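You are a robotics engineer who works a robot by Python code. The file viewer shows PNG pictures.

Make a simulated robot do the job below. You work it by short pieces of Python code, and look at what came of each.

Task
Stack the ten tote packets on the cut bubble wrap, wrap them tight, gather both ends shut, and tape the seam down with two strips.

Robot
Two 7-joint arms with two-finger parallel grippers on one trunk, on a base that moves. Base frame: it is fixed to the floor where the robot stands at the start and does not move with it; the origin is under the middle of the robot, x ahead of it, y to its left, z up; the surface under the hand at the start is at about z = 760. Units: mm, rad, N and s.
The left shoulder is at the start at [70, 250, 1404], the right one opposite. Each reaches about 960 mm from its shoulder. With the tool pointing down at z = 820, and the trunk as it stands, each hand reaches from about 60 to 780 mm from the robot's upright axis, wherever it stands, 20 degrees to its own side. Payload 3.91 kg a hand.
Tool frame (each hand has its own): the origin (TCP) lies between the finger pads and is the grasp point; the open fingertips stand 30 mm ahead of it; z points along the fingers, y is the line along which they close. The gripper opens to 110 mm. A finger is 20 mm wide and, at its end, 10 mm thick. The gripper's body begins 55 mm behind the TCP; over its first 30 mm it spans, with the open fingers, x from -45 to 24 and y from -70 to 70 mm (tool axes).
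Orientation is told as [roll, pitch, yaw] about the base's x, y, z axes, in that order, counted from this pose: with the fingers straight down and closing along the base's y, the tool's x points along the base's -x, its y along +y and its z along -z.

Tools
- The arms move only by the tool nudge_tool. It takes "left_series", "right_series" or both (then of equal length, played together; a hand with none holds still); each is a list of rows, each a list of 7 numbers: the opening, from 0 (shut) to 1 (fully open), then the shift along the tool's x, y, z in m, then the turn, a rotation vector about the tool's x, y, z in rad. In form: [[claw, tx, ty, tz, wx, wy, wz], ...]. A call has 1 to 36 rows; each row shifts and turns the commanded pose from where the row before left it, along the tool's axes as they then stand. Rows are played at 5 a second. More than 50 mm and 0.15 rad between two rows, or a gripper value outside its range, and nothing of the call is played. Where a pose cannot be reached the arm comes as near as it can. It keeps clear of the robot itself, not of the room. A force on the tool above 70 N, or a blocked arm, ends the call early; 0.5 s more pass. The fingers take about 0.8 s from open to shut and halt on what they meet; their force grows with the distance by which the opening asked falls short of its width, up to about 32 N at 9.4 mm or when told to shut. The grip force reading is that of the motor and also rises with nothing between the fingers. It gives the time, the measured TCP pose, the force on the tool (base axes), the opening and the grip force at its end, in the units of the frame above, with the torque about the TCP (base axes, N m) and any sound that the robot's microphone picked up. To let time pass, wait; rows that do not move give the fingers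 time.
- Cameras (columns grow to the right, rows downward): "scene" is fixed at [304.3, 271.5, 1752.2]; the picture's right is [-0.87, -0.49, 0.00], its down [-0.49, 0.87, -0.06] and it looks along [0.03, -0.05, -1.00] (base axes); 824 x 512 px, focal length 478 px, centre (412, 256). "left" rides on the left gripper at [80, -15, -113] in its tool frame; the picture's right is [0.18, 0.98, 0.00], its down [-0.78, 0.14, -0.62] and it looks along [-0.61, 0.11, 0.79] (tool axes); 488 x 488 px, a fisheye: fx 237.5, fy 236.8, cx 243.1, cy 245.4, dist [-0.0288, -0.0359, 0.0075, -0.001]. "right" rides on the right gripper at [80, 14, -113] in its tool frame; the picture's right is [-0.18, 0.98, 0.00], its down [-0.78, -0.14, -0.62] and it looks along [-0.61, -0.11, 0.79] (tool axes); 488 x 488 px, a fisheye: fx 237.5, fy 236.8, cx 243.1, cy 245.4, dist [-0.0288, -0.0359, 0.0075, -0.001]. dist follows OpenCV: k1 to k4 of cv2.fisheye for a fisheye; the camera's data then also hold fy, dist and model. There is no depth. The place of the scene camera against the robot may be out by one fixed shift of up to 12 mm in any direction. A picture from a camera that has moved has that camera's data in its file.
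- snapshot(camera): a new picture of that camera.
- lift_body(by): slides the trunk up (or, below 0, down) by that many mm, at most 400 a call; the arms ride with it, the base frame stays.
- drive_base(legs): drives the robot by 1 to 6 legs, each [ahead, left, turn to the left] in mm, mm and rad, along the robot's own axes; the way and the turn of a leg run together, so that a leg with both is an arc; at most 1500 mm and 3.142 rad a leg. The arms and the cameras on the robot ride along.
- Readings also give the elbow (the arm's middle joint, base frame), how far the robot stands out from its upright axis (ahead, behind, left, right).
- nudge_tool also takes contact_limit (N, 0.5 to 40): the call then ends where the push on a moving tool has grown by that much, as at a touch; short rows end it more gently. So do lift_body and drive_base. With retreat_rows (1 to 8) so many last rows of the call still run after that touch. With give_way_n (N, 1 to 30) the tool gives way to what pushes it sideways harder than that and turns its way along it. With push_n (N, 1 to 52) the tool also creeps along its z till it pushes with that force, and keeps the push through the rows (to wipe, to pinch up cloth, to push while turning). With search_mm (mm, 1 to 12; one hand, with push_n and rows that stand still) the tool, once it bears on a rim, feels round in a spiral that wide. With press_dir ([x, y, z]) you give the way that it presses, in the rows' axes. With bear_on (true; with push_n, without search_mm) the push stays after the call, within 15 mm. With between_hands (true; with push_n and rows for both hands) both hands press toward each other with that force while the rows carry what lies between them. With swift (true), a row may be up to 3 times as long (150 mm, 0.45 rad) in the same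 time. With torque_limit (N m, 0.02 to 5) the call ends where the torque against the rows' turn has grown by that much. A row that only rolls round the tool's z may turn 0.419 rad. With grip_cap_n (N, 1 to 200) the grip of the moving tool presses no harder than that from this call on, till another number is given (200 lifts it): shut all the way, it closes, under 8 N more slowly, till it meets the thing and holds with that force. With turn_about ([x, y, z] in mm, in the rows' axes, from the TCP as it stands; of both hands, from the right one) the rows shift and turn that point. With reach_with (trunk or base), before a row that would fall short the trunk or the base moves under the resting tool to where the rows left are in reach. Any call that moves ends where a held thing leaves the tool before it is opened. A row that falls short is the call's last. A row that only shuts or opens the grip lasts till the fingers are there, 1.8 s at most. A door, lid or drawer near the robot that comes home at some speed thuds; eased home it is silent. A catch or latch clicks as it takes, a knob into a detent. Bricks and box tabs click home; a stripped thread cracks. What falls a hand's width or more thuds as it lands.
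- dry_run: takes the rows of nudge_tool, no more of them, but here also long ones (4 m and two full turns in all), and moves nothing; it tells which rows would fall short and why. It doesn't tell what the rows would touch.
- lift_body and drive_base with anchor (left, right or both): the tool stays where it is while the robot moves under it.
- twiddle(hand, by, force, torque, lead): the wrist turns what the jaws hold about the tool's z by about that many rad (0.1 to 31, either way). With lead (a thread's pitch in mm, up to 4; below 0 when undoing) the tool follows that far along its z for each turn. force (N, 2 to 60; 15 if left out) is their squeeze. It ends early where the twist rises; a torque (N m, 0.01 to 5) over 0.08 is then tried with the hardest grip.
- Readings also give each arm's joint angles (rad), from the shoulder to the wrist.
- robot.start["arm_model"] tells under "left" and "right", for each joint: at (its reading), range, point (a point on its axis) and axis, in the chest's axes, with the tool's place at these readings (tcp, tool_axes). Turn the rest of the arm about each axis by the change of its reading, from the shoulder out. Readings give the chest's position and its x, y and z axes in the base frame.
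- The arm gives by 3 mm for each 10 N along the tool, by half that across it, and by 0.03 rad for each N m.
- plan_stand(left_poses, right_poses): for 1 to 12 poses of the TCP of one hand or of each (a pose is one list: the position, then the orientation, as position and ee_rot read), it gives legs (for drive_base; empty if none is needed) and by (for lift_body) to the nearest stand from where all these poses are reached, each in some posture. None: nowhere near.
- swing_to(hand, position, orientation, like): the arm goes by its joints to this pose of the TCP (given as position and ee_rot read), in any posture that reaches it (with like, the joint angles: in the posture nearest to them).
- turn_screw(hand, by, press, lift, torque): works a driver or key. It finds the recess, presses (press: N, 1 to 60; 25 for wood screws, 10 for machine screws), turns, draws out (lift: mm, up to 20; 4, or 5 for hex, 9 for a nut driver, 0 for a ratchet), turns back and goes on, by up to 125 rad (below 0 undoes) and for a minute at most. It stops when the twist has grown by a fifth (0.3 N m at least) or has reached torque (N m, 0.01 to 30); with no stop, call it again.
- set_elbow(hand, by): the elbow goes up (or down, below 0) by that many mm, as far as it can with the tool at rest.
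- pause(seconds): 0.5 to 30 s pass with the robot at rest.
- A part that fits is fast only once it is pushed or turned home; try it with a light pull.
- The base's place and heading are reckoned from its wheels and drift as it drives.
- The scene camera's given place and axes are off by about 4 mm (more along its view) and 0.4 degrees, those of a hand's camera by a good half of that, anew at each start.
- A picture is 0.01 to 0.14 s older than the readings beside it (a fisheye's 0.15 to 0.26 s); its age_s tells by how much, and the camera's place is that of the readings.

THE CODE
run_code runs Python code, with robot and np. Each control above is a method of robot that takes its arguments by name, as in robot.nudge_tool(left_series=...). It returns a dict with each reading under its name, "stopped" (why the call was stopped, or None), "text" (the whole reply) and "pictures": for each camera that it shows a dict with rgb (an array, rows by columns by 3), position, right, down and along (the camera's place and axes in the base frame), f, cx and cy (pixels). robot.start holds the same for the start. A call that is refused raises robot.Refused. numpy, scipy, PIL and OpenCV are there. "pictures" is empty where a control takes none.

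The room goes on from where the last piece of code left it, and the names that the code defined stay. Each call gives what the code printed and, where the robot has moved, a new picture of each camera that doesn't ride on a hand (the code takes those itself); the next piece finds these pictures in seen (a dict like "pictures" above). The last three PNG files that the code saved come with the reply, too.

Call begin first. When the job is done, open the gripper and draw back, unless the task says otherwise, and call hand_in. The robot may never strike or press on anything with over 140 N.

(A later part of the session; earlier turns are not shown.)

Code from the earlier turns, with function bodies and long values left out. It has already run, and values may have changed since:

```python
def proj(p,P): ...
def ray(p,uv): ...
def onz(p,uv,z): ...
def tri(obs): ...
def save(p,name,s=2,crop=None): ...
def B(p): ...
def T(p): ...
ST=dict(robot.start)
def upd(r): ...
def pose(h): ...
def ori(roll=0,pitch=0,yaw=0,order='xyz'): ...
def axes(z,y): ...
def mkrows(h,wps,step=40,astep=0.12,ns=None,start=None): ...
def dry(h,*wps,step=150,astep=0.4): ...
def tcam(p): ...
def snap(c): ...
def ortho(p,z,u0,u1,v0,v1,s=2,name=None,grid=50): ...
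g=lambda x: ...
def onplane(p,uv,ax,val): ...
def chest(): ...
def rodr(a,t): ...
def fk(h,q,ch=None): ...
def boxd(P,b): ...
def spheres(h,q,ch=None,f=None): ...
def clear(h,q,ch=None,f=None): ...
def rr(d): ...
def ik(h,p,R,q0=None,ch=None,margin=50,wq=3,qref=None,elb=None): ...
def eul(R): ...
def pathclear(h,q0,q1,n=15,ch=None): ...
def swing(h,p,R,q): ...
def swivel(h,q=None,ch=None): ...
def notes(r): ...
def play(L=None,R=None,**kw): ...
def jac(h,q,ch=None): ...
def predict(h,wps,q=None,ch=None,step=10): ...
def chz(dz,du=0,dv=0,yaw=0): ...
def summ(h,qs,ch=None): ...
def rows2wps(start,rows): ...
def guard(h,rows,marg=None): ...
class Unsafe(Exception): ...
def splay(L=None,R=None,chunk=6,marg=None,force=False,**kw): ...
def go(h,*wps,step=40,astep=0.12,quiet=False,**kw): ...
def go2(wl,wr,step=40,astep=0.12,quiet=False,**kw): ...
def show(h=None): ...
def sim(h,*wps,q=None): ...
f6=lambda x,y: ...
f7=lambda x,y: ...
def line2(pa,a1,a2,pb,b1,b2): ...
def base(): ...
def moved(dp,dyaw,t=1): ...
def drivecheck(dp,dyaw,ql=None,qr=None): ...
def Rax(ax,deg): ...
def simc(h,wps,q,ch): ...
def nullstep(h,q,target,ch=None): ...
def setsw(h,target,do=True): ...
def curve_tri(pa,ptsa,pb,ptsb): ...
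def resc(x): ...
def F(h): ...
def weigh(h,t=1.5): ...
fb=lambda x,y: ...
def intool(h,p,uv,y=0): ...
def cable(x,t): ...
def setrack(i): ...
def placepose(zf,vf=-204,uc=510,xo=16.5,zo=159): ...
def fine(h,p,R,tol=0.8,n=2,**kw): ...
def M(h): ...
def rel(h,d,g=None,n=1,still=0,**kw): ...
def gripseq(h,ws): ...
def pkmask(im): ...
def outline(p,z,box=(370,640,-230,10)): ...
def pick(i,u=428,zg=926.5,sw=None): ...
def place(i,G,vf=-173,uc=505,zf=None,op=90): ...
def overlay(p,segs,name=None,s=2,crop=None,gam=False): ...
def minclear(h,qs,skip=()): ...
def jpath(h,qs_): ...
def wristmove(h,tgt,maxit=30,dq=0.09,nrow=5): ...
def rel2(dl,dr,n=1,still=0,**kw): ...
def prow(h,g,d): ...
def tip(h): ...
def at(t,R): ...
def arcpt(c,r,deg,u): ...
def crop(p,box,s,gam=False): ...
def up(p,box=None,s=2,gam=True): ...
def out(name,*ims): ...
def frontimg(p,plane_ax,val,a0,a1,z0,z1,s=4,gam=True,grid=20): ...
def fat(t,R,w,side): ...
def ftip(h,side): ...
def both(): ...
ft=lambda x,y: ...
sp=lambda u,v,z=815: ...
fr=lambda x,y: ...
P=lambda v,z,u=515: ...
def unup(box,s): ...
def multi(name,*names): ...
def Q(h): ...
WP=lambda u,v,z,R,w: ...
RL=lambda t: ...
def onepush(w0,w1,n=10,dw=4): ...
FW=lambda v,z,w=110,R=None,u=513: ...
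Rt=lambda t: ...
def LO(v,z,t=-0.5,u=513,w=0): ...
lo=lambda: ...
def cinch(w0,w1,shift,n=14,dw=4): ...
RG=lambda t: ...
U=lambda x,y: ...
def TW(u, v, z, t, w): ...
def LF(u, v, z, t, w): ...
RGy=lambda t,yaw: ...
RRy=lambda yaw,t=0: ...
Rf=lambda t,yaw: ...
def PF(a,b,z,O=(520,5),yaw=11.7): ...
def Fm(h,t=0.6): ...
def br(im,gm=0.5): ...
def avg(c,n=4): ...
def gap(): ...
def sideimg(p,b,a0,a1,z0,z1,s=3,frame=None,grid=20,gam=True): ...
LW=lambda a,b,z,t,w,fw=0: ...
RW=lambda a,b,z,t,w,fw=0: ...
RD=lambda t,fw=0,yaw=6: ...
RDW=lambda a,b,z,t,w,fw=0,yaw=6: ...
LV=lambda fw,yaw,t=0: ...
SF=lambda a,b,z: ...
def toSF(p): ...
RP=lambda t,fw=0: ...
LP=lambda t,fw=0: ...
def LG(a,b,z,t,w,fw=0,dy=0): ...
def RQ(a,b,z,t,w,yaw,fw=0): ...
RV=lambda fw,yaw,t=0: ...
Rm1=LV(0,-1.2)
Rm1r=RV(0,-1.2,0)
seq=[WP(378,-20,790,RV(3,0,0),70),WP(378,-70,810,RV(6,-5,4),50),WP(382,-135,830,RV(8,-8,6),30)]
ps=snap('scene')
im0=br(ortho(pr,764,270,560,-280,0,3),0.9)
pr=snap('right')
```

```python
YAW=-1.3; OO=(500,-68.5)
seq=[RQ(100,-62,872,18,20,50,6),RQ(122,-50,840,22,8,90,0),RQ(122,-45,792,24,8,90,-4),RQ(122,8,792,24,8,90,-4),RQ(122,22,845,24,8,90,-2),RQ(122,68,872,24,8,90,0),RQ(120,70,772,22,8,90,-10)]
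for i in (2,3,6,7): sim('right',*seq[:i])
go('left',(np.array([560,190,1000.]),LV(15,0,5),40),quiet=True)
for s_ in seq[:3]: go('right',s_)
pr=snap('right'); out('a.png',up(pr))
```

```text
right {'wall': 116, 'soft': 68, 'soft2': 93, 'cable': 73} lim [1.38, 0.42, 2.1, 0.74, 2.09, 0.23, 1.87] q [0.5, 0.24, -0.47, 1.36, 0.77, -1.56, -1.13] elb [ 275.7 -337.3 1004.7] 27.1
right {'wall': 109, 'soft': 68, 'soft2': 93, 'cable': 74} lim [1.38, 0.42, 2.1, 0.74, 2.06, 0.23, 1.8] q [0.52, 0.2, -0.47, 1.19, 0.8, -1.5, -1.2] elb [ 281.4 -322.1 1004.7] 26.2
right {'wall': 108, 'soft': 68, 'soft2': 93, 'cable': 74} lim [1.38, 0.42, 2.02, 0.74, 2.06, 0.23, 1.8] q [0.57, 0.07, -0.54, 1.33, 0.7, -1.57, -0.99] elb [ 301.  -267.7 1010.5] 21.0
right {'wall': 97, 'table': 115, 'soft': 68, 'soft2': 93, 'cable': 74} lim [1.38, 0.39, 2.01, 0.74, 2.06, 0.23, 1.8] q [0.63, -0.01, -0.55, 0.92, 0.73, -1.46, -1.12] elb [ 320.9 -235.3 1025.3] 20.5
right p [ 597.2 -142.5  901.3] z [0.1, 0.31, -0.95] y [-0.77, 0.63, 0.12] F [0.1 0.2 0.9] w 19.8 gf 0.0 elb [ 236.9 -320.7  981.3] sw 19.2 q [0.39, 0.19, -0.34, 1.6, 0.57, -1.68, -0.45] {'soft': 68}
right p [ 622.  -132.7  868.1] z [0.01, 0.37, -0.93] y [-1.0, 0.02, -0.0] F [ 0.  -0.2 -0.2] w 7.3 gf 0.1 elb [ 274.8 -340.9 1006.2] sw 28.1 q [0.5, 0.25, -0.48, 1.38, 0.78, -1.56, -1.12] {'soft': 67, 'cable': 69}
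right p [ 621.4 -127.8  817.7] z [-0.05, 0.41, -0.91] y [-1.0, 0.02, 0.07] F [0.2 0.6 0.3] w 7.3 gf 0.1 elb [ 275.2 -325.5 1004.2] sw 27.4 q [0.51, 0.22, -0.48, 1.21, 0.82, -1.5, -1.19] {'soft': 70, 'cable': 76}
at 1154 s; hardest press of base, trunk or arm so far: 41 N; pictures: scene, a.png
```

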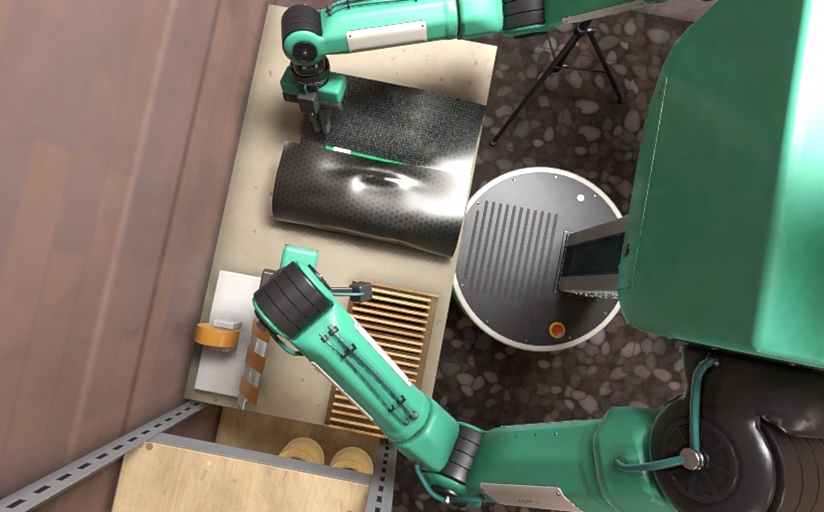

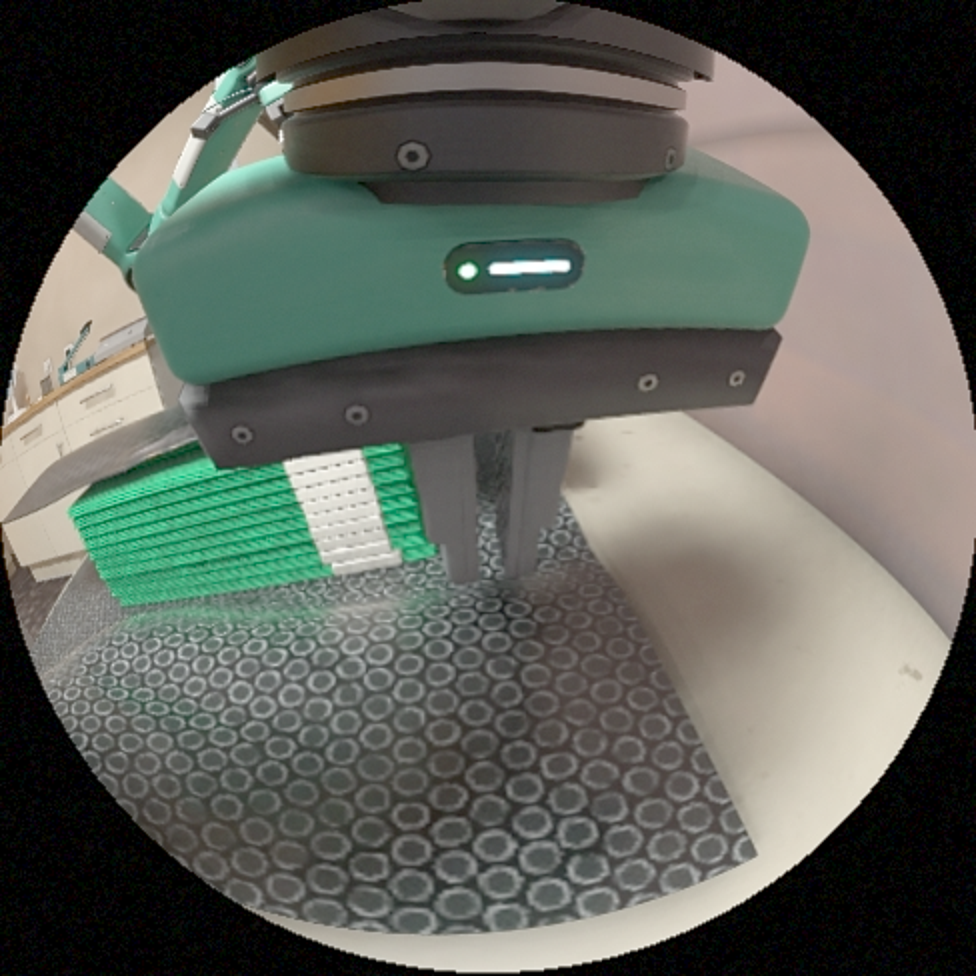

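```python
go('right',*seq[3:6],step=12,quiet=True)
go('right',RQ(122,72,800,24,8,90,-8),RQ(120,74,772,22,8,90,-10),step=12,contact_limit=4)
print(toSF(ftip('right',1)),toSF(ftip('right',-1)))
pr=snap('right'); ps=snap('scene'); out('a.png',up(pr),ortho(ps,763,250,800,-330,170,1.7))
```

```text
right p [623.3  -7.8 799. ] z [-0.15, 0.38, -0.91] y [-0.99, 0.02, 0.17] F [-0.1  0.  -0.6] w 7.3 gf 0.2 elb [ 314.7 -236.8 1026.5] sw 20.9 q [0.62, -0.01, -0.56, 0.94, 0.73, -1.46, -1.1] {'soft': 72}
[113.6  74.8 772.2] [120.8  74.8 771. ]
at 1164 s; hardest press of base, trunk or arm so far: 41 N; pictures: scene, a.png
```

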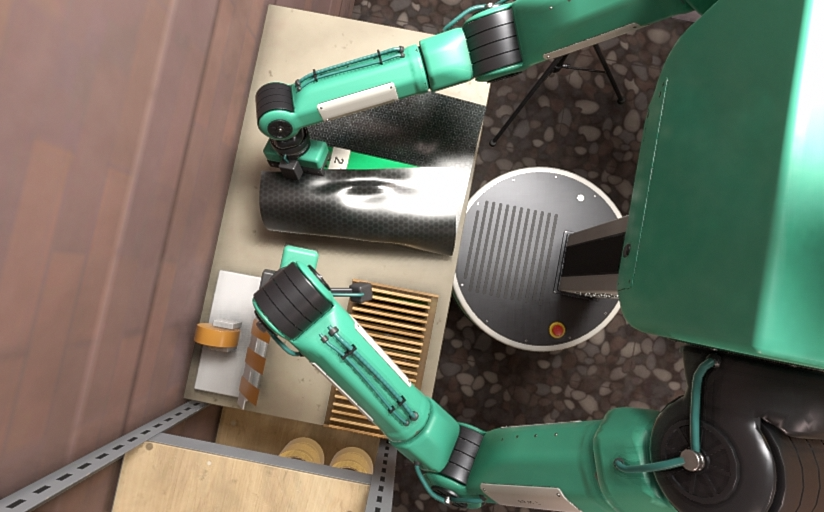

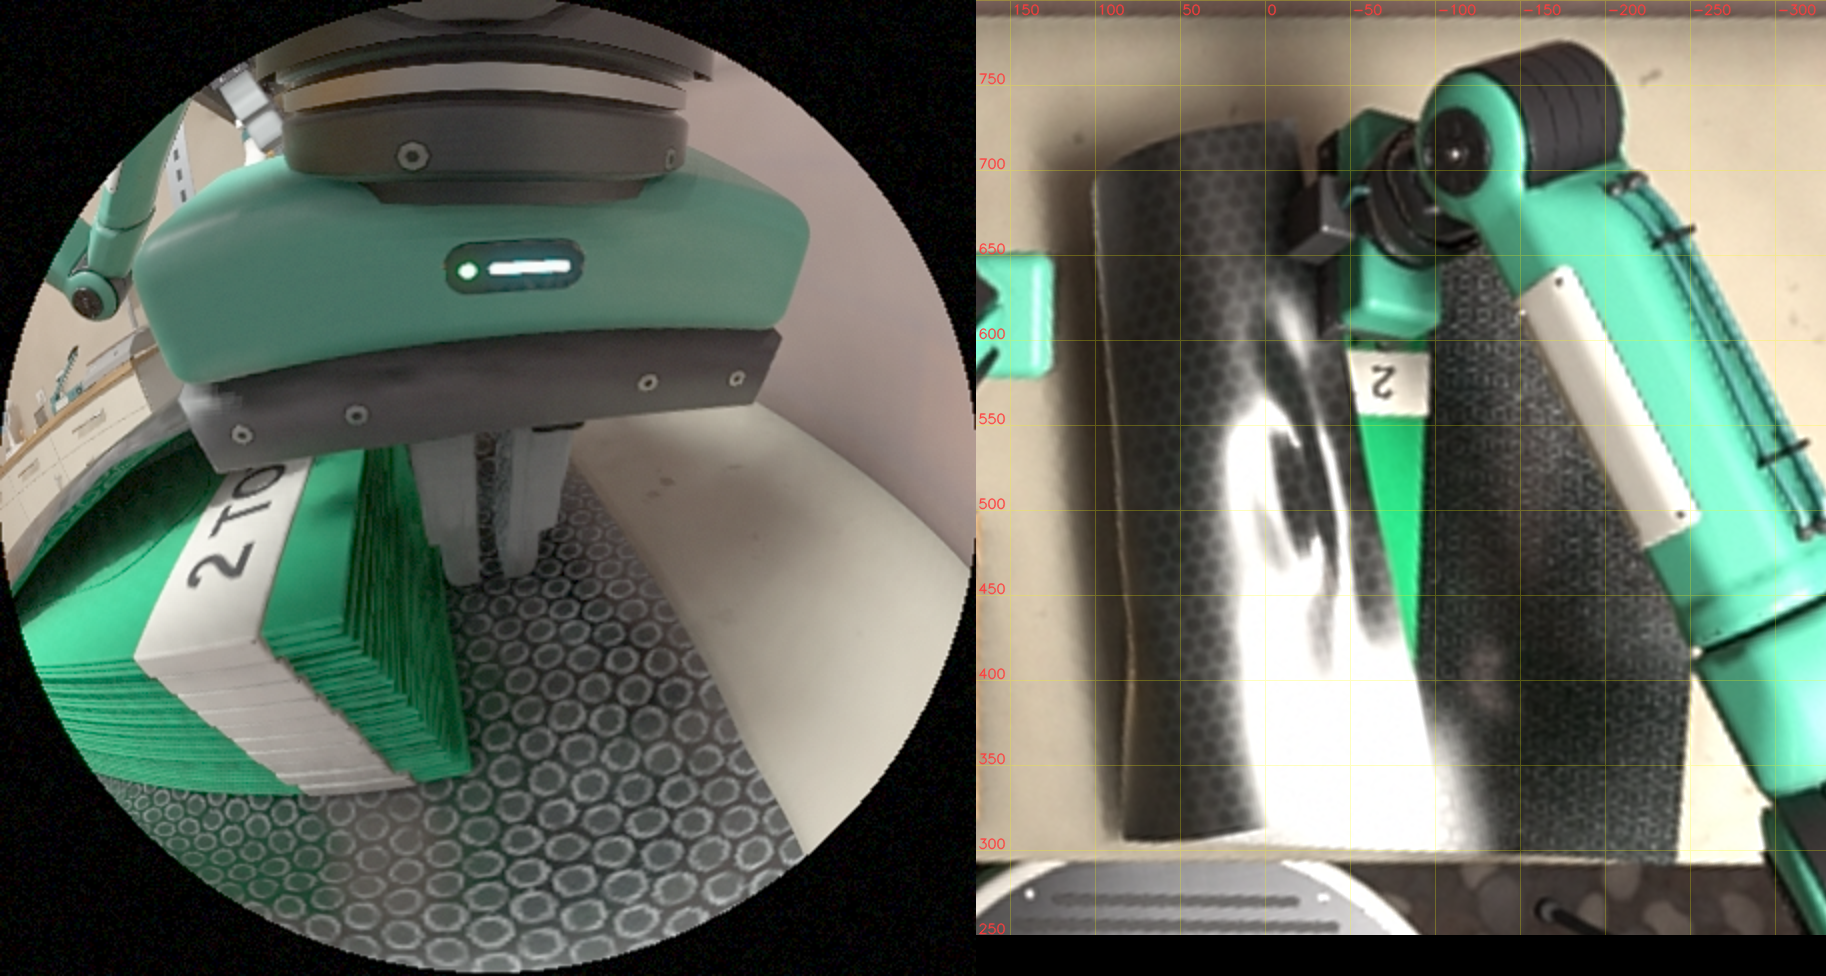

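```python
prA=pr
r=rel('right',(0,0,-9),n=6,contact_limit=4)
for i in range(4):
    rel('right',(0,0,-1.5),n=1,still=2)
    if F('right')[2]>10: break
print(toSF(ftip('right',1)),toSF(ftip('right',-1)),np.round(F('right'),1),np.round(M('right')))
pr=snap('right'); im0=br(ortho(pr,764,540,700,-140,40,4.5),0.8)
y=pose('right')[1][:,1]; w0=ST['right_width']
rows=[prow('right',w0+4*k,tuple(y*2)) for k in (1,2,3,4)]+[prow('right',w0+16,(0,0,0))]*3
play(R=rows)
print(toSF(ftip('right',1)),toSF(ftip('right',-1)),np.round(F('right'),1),np.round(M('right')),ST['right_width'])
pr=snap('right'); out('a.png',im0,br(ortho(pr,764,540,700,-140,40,4.5),0.8)); out('b.png',up(pr))
```

```text
NOTE: ["stopped in row 5 (right hand): the force on the tool changed by as much as was asked; the commanded pose now lies on the row's line, as far along as the tool got"]
[116.7  74.5 768.3] [123.4  74.5 767.2] [-2.3 -1.2 13.4] [  9. -35.  10.]
[103.   74.  771.2] [125.2  74.  767.6] [ 3.3  1.3 11.9] [  47. -206.  -10.] 22.5
at 1169 s; hardest press of base, trunk or arm so far: 41 N; pictures: scene, a.png, b.png
```

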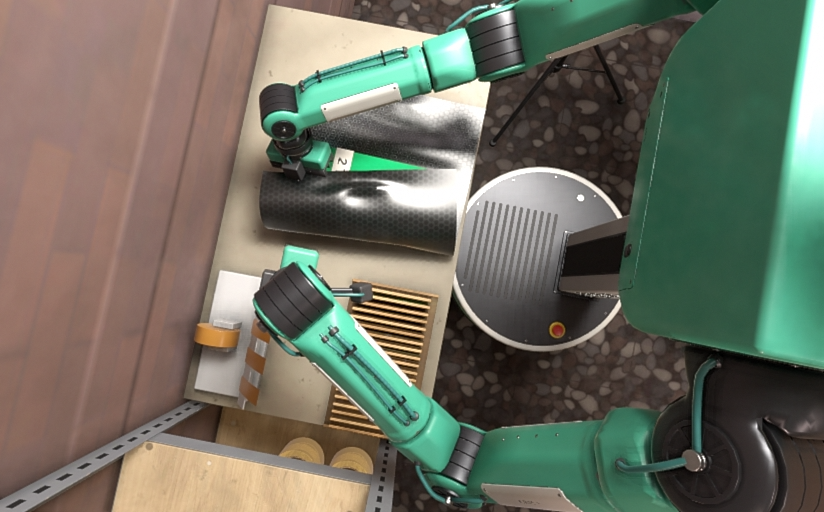

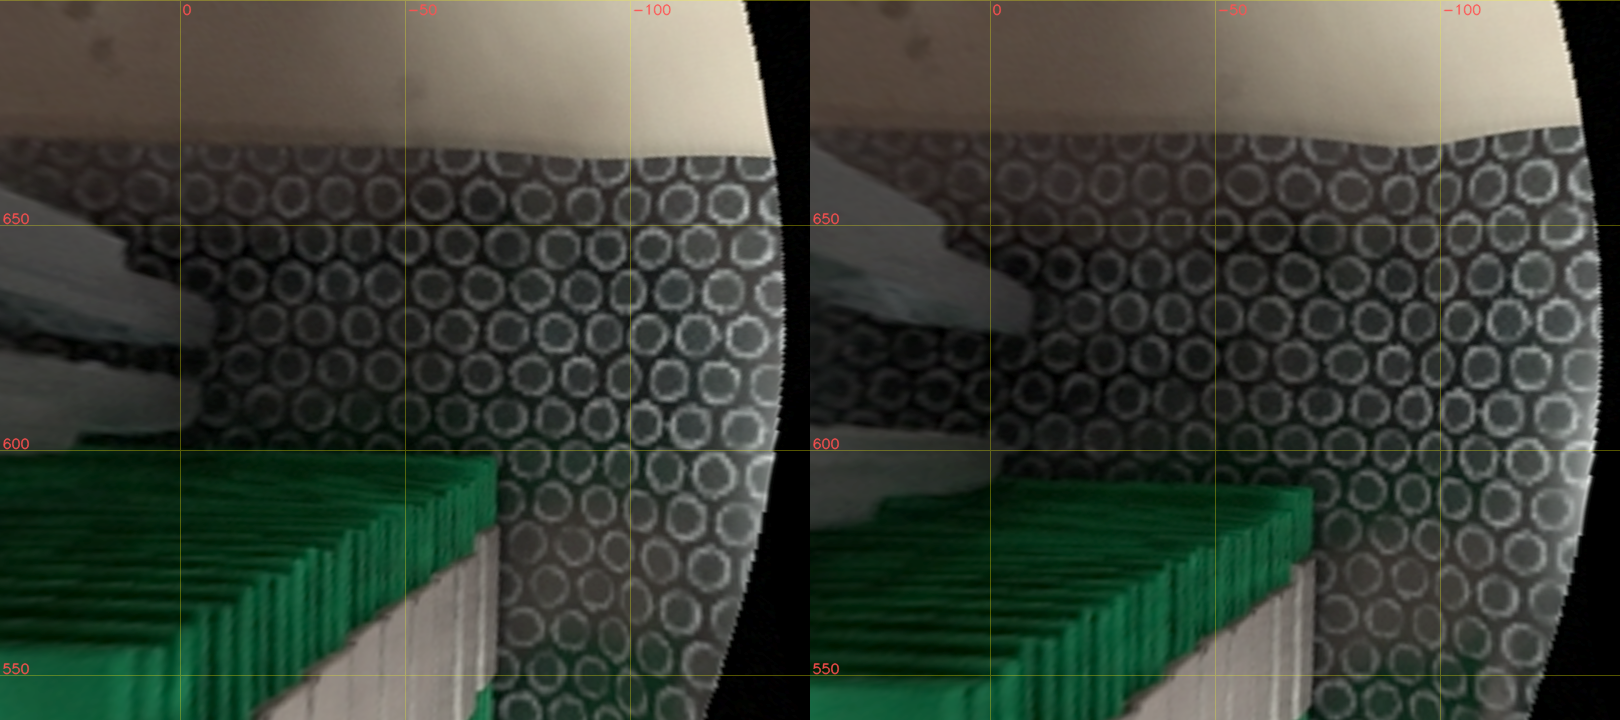

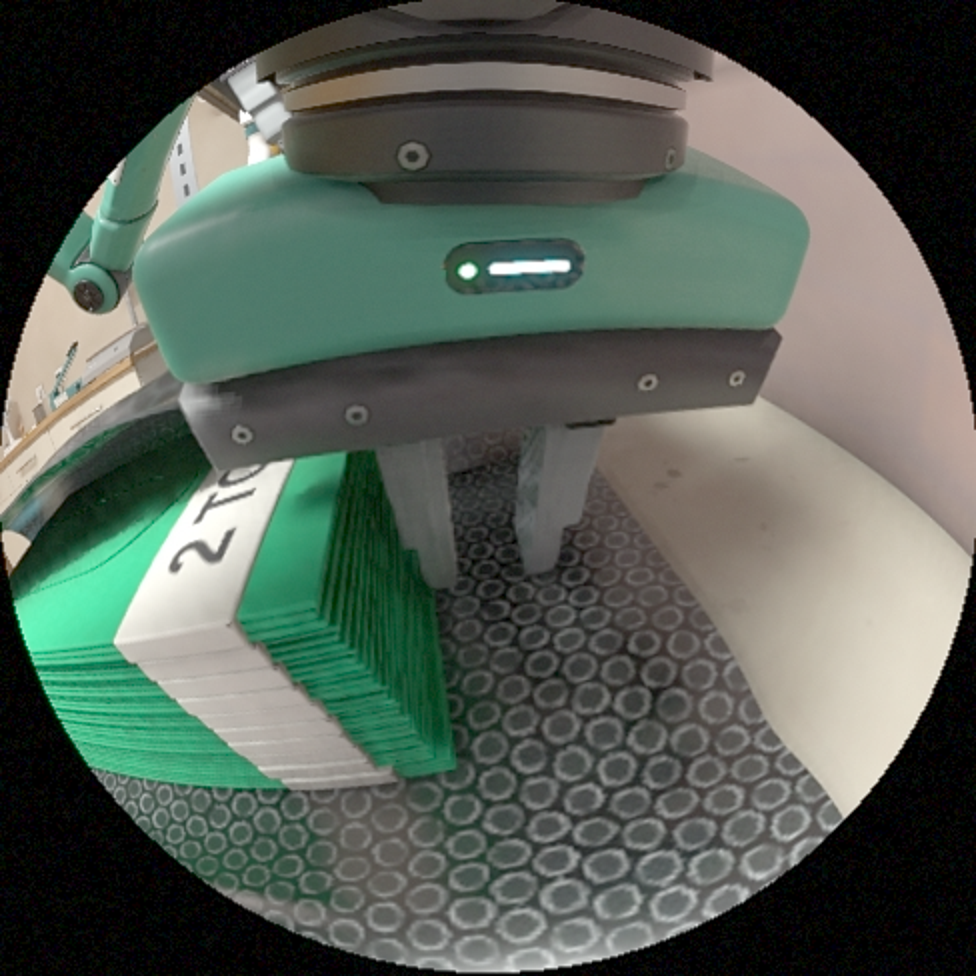

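```python
w0=23.3
rows=[prow('right',w0+3.5*k,tuple(y*0.8)) for k in (1,2)]+[prow('right',w0+7,(0,0,0))]*3
play(R=rows)
print(toSF(ftip('right',1)),toSF(ftip('right',-1)),np.round(F('right'),1),np.round(M('right')),ST['right_width'])
pr=snap('right'); im0=br(ortho(pr,764,540,700,-140,40,4.5),0.8)
rel('right',(3,0,8),n=2)
pr=snap('right'); ps=snap('scene'); out('a.png',im0,br(ortho(pr,764,540,700,-140,40,4.5),0.8)); out('b.png',up(pr),ortho(ps,763,250,800,-330,170,1.7))
```

```text
[ 95.7  74.6 772.7] [125.5  74.6 767.9] [ 1.8  0.9 12.6] [  50. -196.  -30.] 30.2
at 1172 s; hardest press of base, trunk or arm so far: 41 N; pictures: scene, a.png, b.png
```

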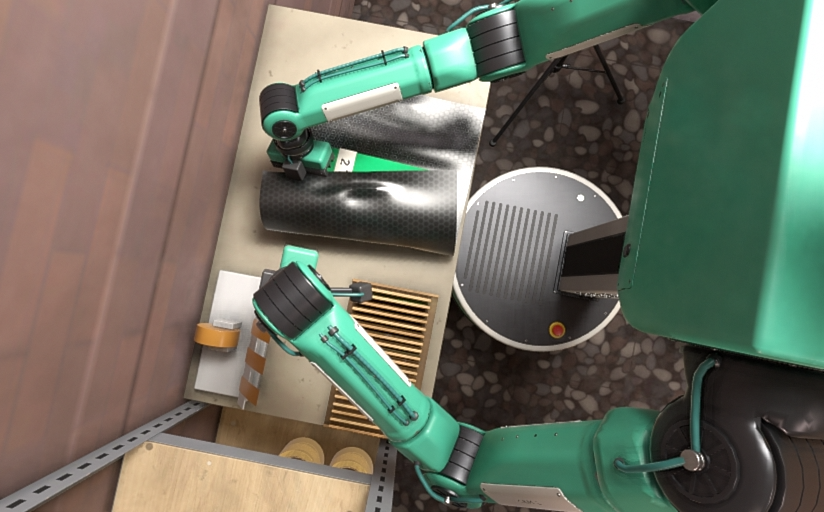

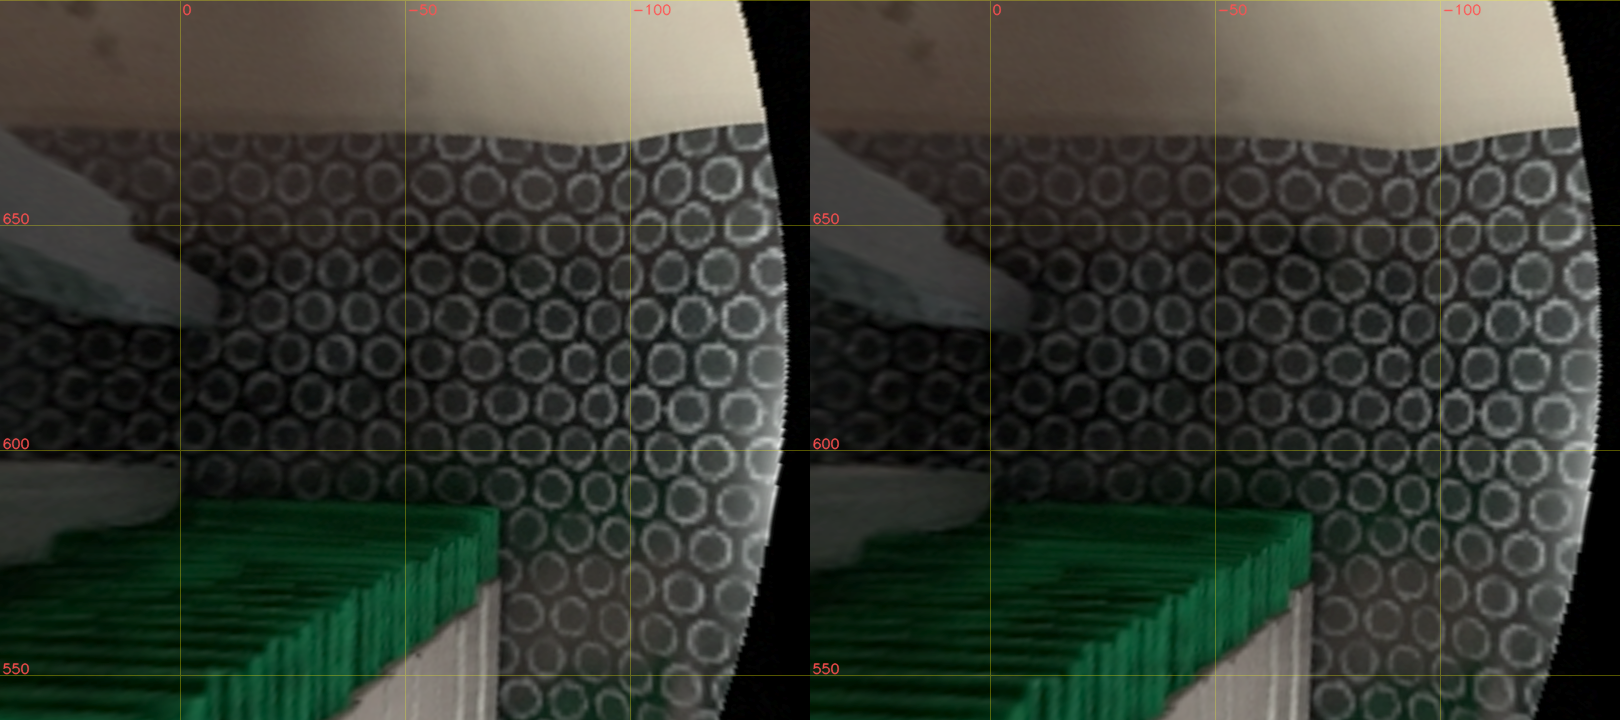

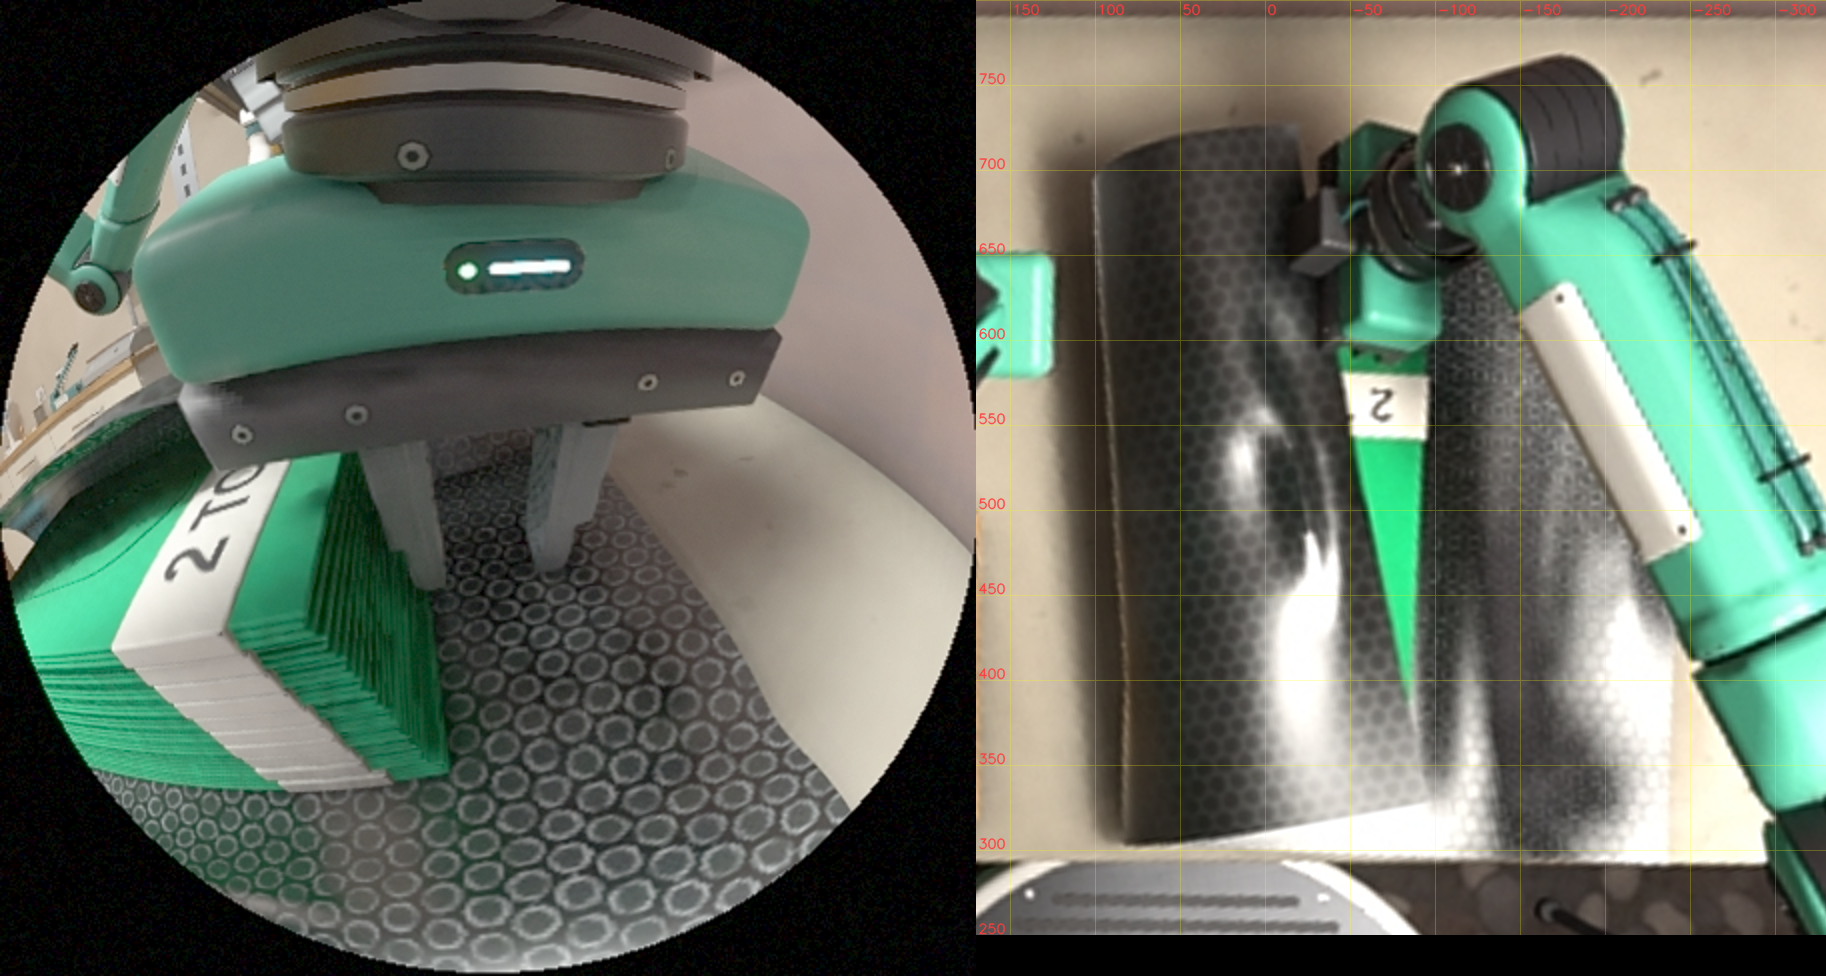

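```python
go('right',RQ(118,72,785,22,14,90,-8),RQ(120,30,800,24,10,90,-4),RQ(122,-30,800,24,10,90,-2),RQ(110,-60,850,20,40,80,3),step=15)
go('right',RQ(20,-75,880,15,100,60,8))
robot.pause(seconds=0.8)
pr=snap('right'); ps=snap('scene'); out('a.png',up(pr),ortho(ps,763,250,800,-330,170,1.7))
import inspect
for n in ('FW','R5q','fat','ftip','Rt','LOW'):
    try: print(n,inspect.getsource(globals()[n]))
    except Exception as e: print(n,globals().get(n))
```

```text
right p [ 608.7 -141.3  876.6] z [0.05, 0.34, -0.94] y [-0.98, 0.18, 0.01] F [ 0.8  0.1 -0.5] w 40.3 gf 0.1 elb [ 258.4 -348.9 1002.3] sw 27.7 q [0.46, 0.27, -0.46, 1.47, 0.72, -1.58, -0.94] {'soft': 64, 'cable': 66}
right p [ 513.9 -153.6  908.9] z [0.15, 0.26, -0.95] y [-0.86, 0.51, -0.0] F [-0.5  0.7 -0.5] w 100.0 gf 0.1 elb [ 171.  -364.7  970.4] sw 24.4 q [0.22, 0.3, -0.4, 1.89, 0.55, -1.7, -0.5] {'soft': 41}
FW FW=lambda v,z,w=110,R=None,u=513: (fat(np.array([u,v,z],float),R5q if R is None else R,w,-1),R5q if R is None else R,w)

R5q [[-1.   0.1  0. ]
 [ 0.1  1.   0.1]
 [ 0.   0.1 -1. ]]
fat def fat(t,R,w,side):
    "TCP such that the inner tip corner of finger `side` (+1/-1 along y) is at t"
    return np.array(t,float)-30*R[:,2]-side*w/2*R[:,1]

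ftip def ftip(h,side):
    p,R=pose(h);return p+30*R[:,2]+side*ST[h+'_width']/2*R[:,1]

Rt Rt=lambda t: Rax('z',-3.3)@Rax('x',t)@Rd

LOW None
at 1178 s; hardest press of base, trunk or arm so far: 41 N; pictures: scene, a.png
```

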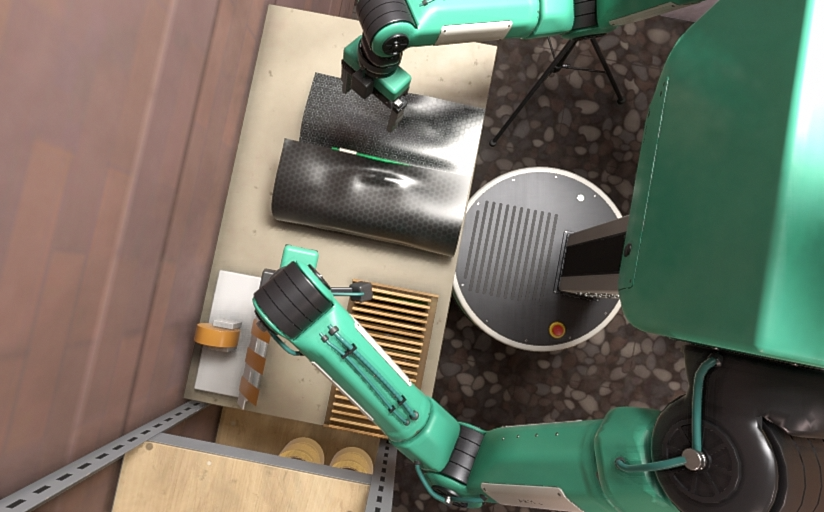

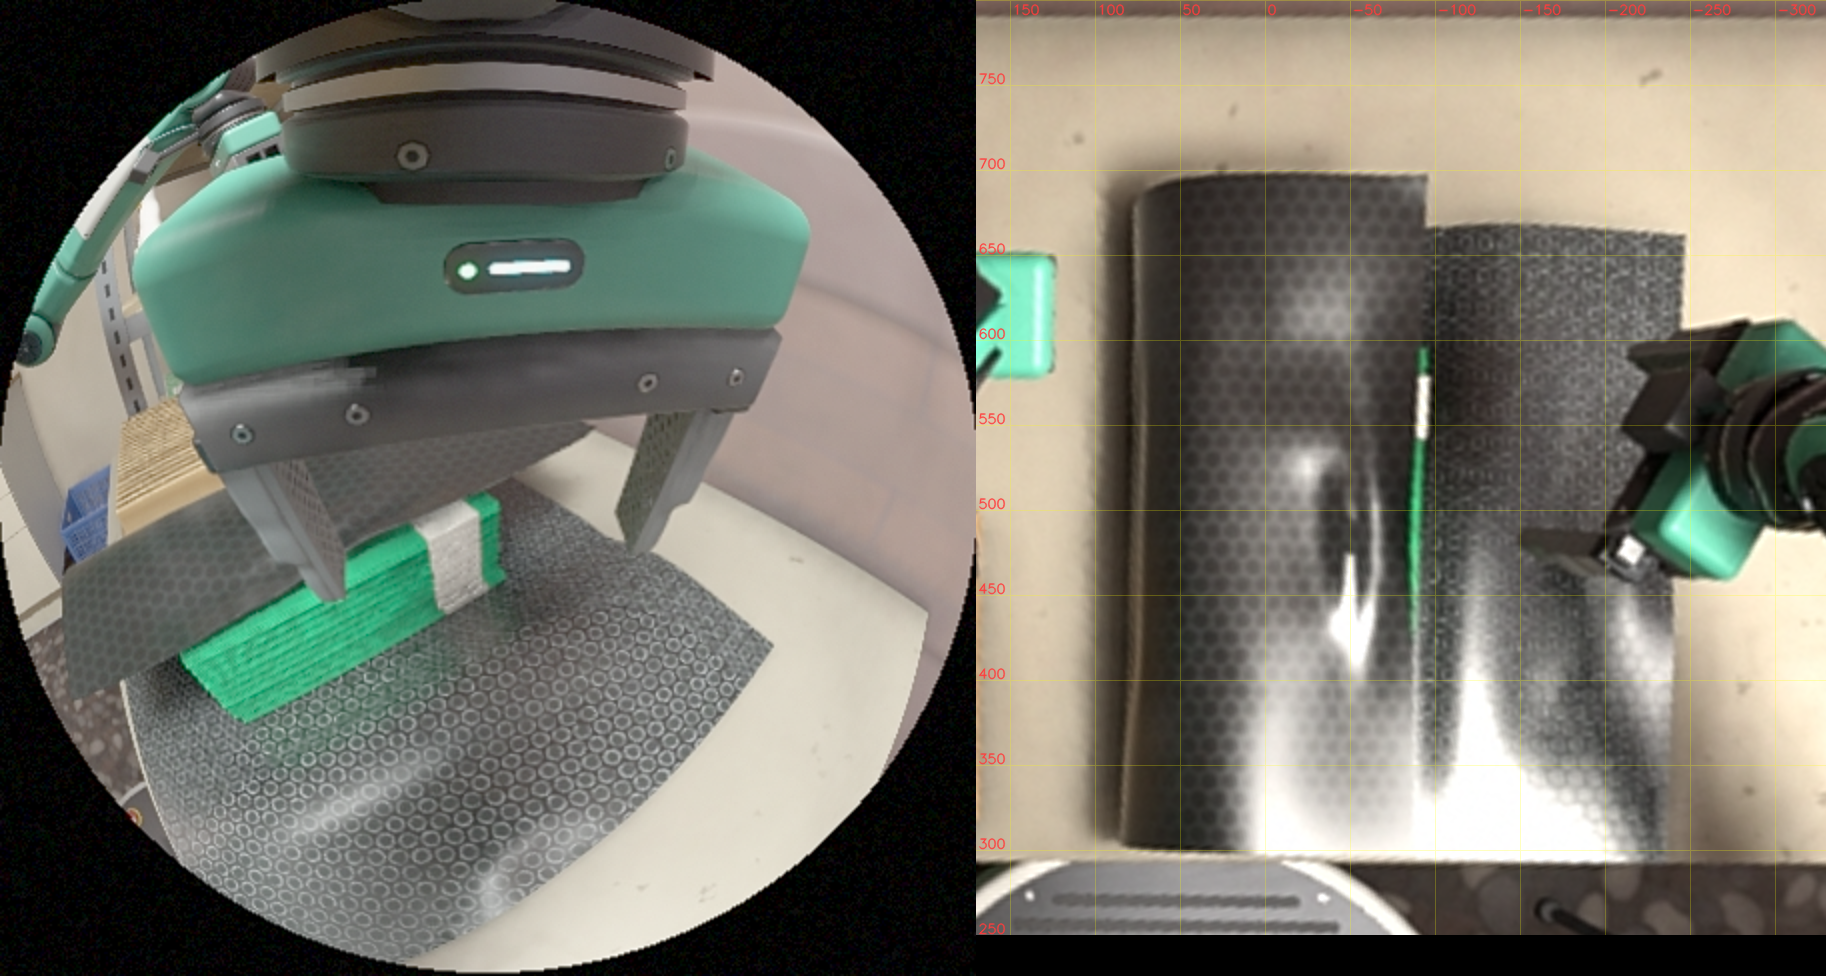

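```python
go('right',WP(530,-150,860,RV(8,20,8),110))
setsw('right',0)
Rq=RV(0,-1.6,5)
FQ=lambda v,z,w=110,u=488,R=None: FW(v,z,w,Rq if R is None else R,u)
sim('right',FQ(-250,800),FQ(-250,762))
go('right',FQ(-250,815)); 
pr=snap('right'); out('a.png',up(pr),br(ortho(pr,762,380,620,-300,-50,3.6),0.9))
```

```text
right p [ 528.5 -153.5  890.1] z [0.08, 0.18, -0.98] y [-0.36, 0.92, 0.14] F [ 0.1 -0.6 -0.5] w 110.1 gf 0.0 elb [ 178.4 -296.4  956.3] sw 12.2 q [0.23, 0.13, -0.28, 1.78, 0.35, -1.82, 0.01] {'soft': 68}
right swivel 9.2 dz -5.5
right {'soft': 71, 'soft2': 92, 'cable': 113} lim [1.24, 0.47, 2.32, 0.74, 2.56, 0.17, 2.78] q [0.09, 0.07, -0.16, 1.66, 0.17, -1.72, 0.21] elb [ 125.7 -273.8  943.8] 5.8
right p [ 487.5 -198.3  848.8] z [0.01, 0.09, -1.0] y [0.03, 1.0, 0.09] F [0.5 0.6 0.6] w 110.1 gf 0.1 elb [ 128.6 -275.9  946.1] sw 6.0 q [0.1, 0.07, -0.15, 1.79, 0.18, -1.86, 0.23] {'soft': 70}
at 1182 s; hardest press of base, trunk or arm so far: 41 N; pictures: scene, a.png
```

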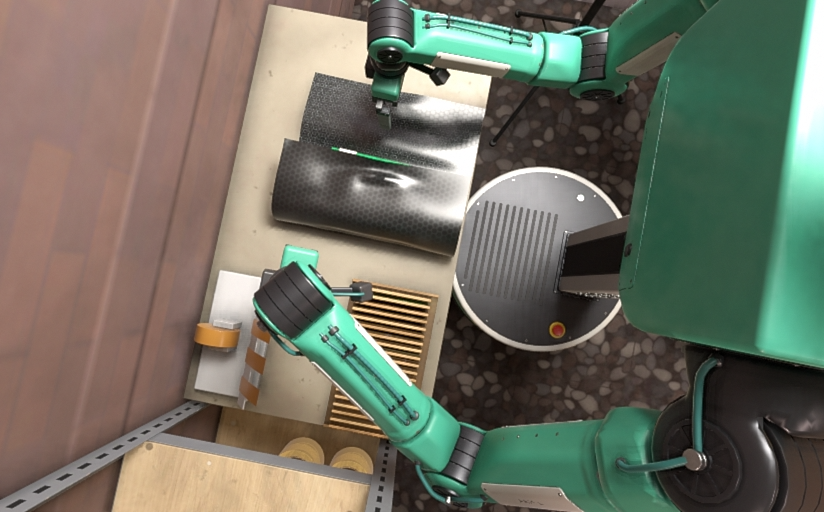

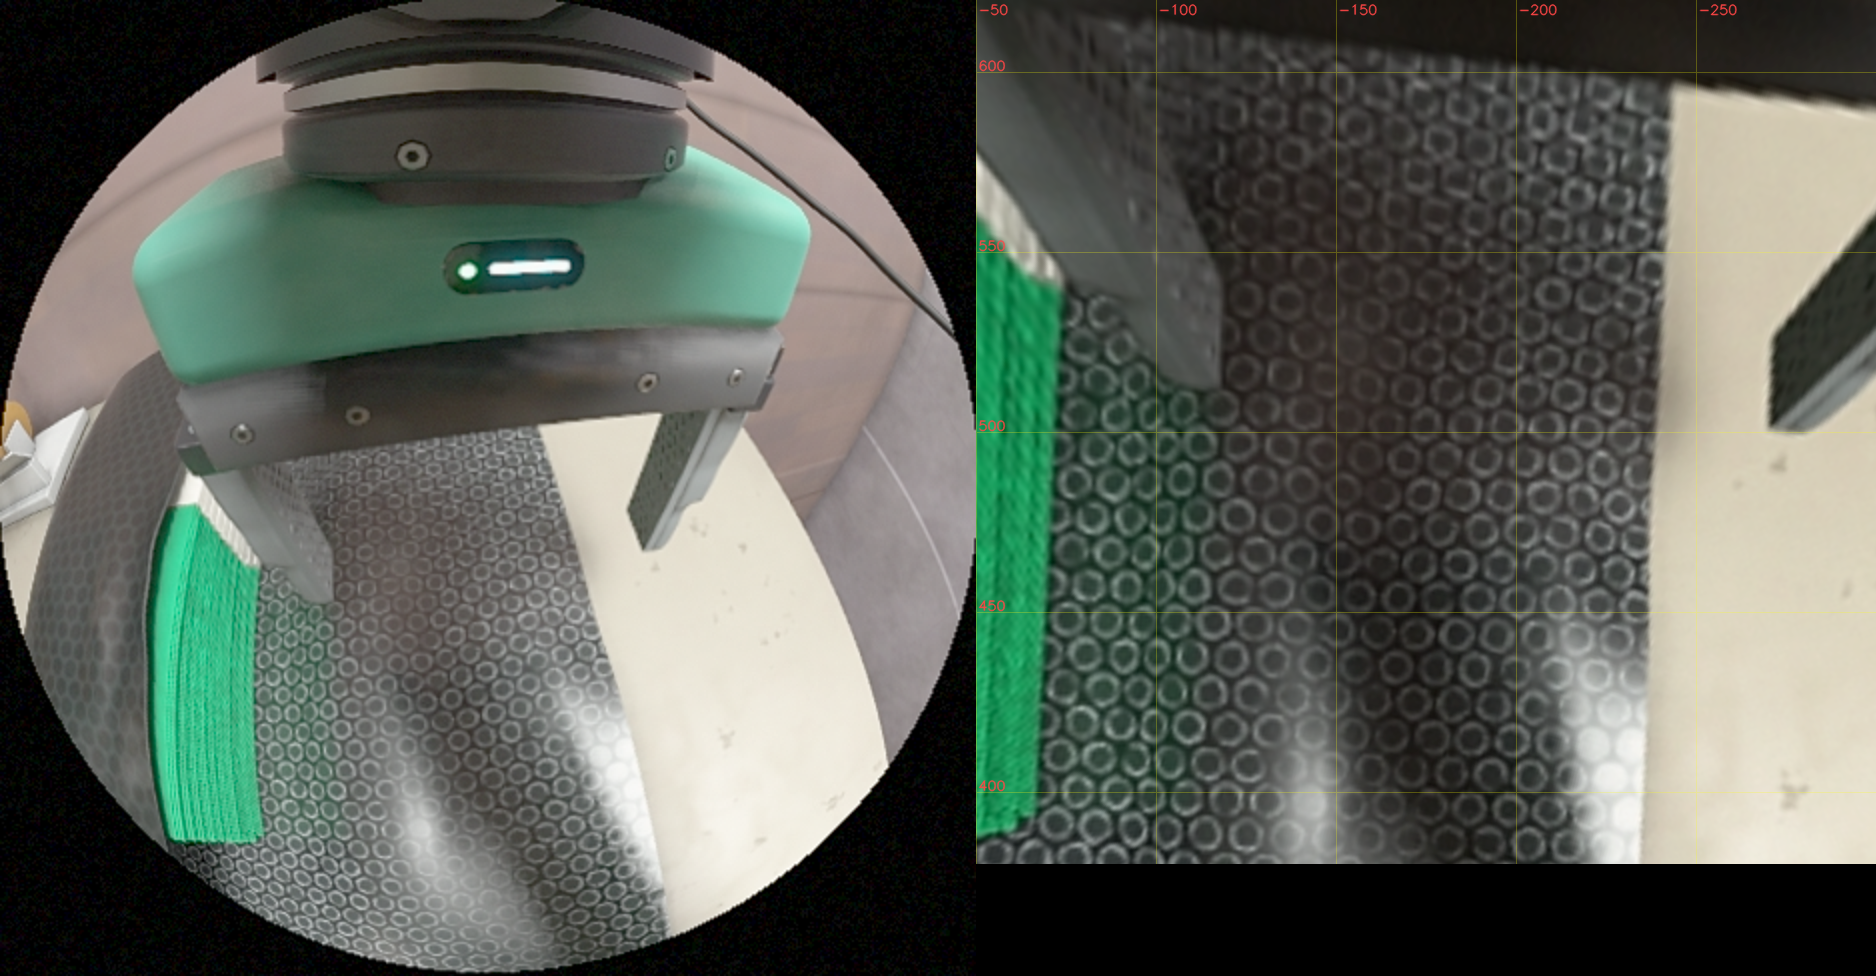

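```python
go('right',FQ(-251,768),quiet=True); w=FQ(-251,763); fine('right',w[0],w[1])
r=rel('right',(0,0,-5),n=5,contact_limit=3); print(ftip('right',-1),np.round(F('right'),1),r['stopped'])
z0=ftip('right',-1)[2]
p0=snap('right')
go('right',FQ(-224,z0+0.2),step=7,quiet=True); print(ftip('right',-1),np.round(F('right'),1))
pr=snap('right'); out('a.png',up(p0),up(pr))
```

```text
NOTE: ["stopped in row 5 (right hand): the force on the tool changed by as much as was asked; the commanded pose now lies on the row's line, as far along as the tool got"]
[ 487.5 -251.9  760.6] [ 0.2 -0.3 -0.2] stopped in row 5 (right hand): the force on the tool changed by as much as was asked; the commanded pose now lies on the row's line, as far along as the tool got
[ 487.9 -223.7  760.1] [-0.4 -0.1  0.1]
at 1186 s; hardest press of base, trunk or arm so far: 41 N; pictures: scene, a.png
```

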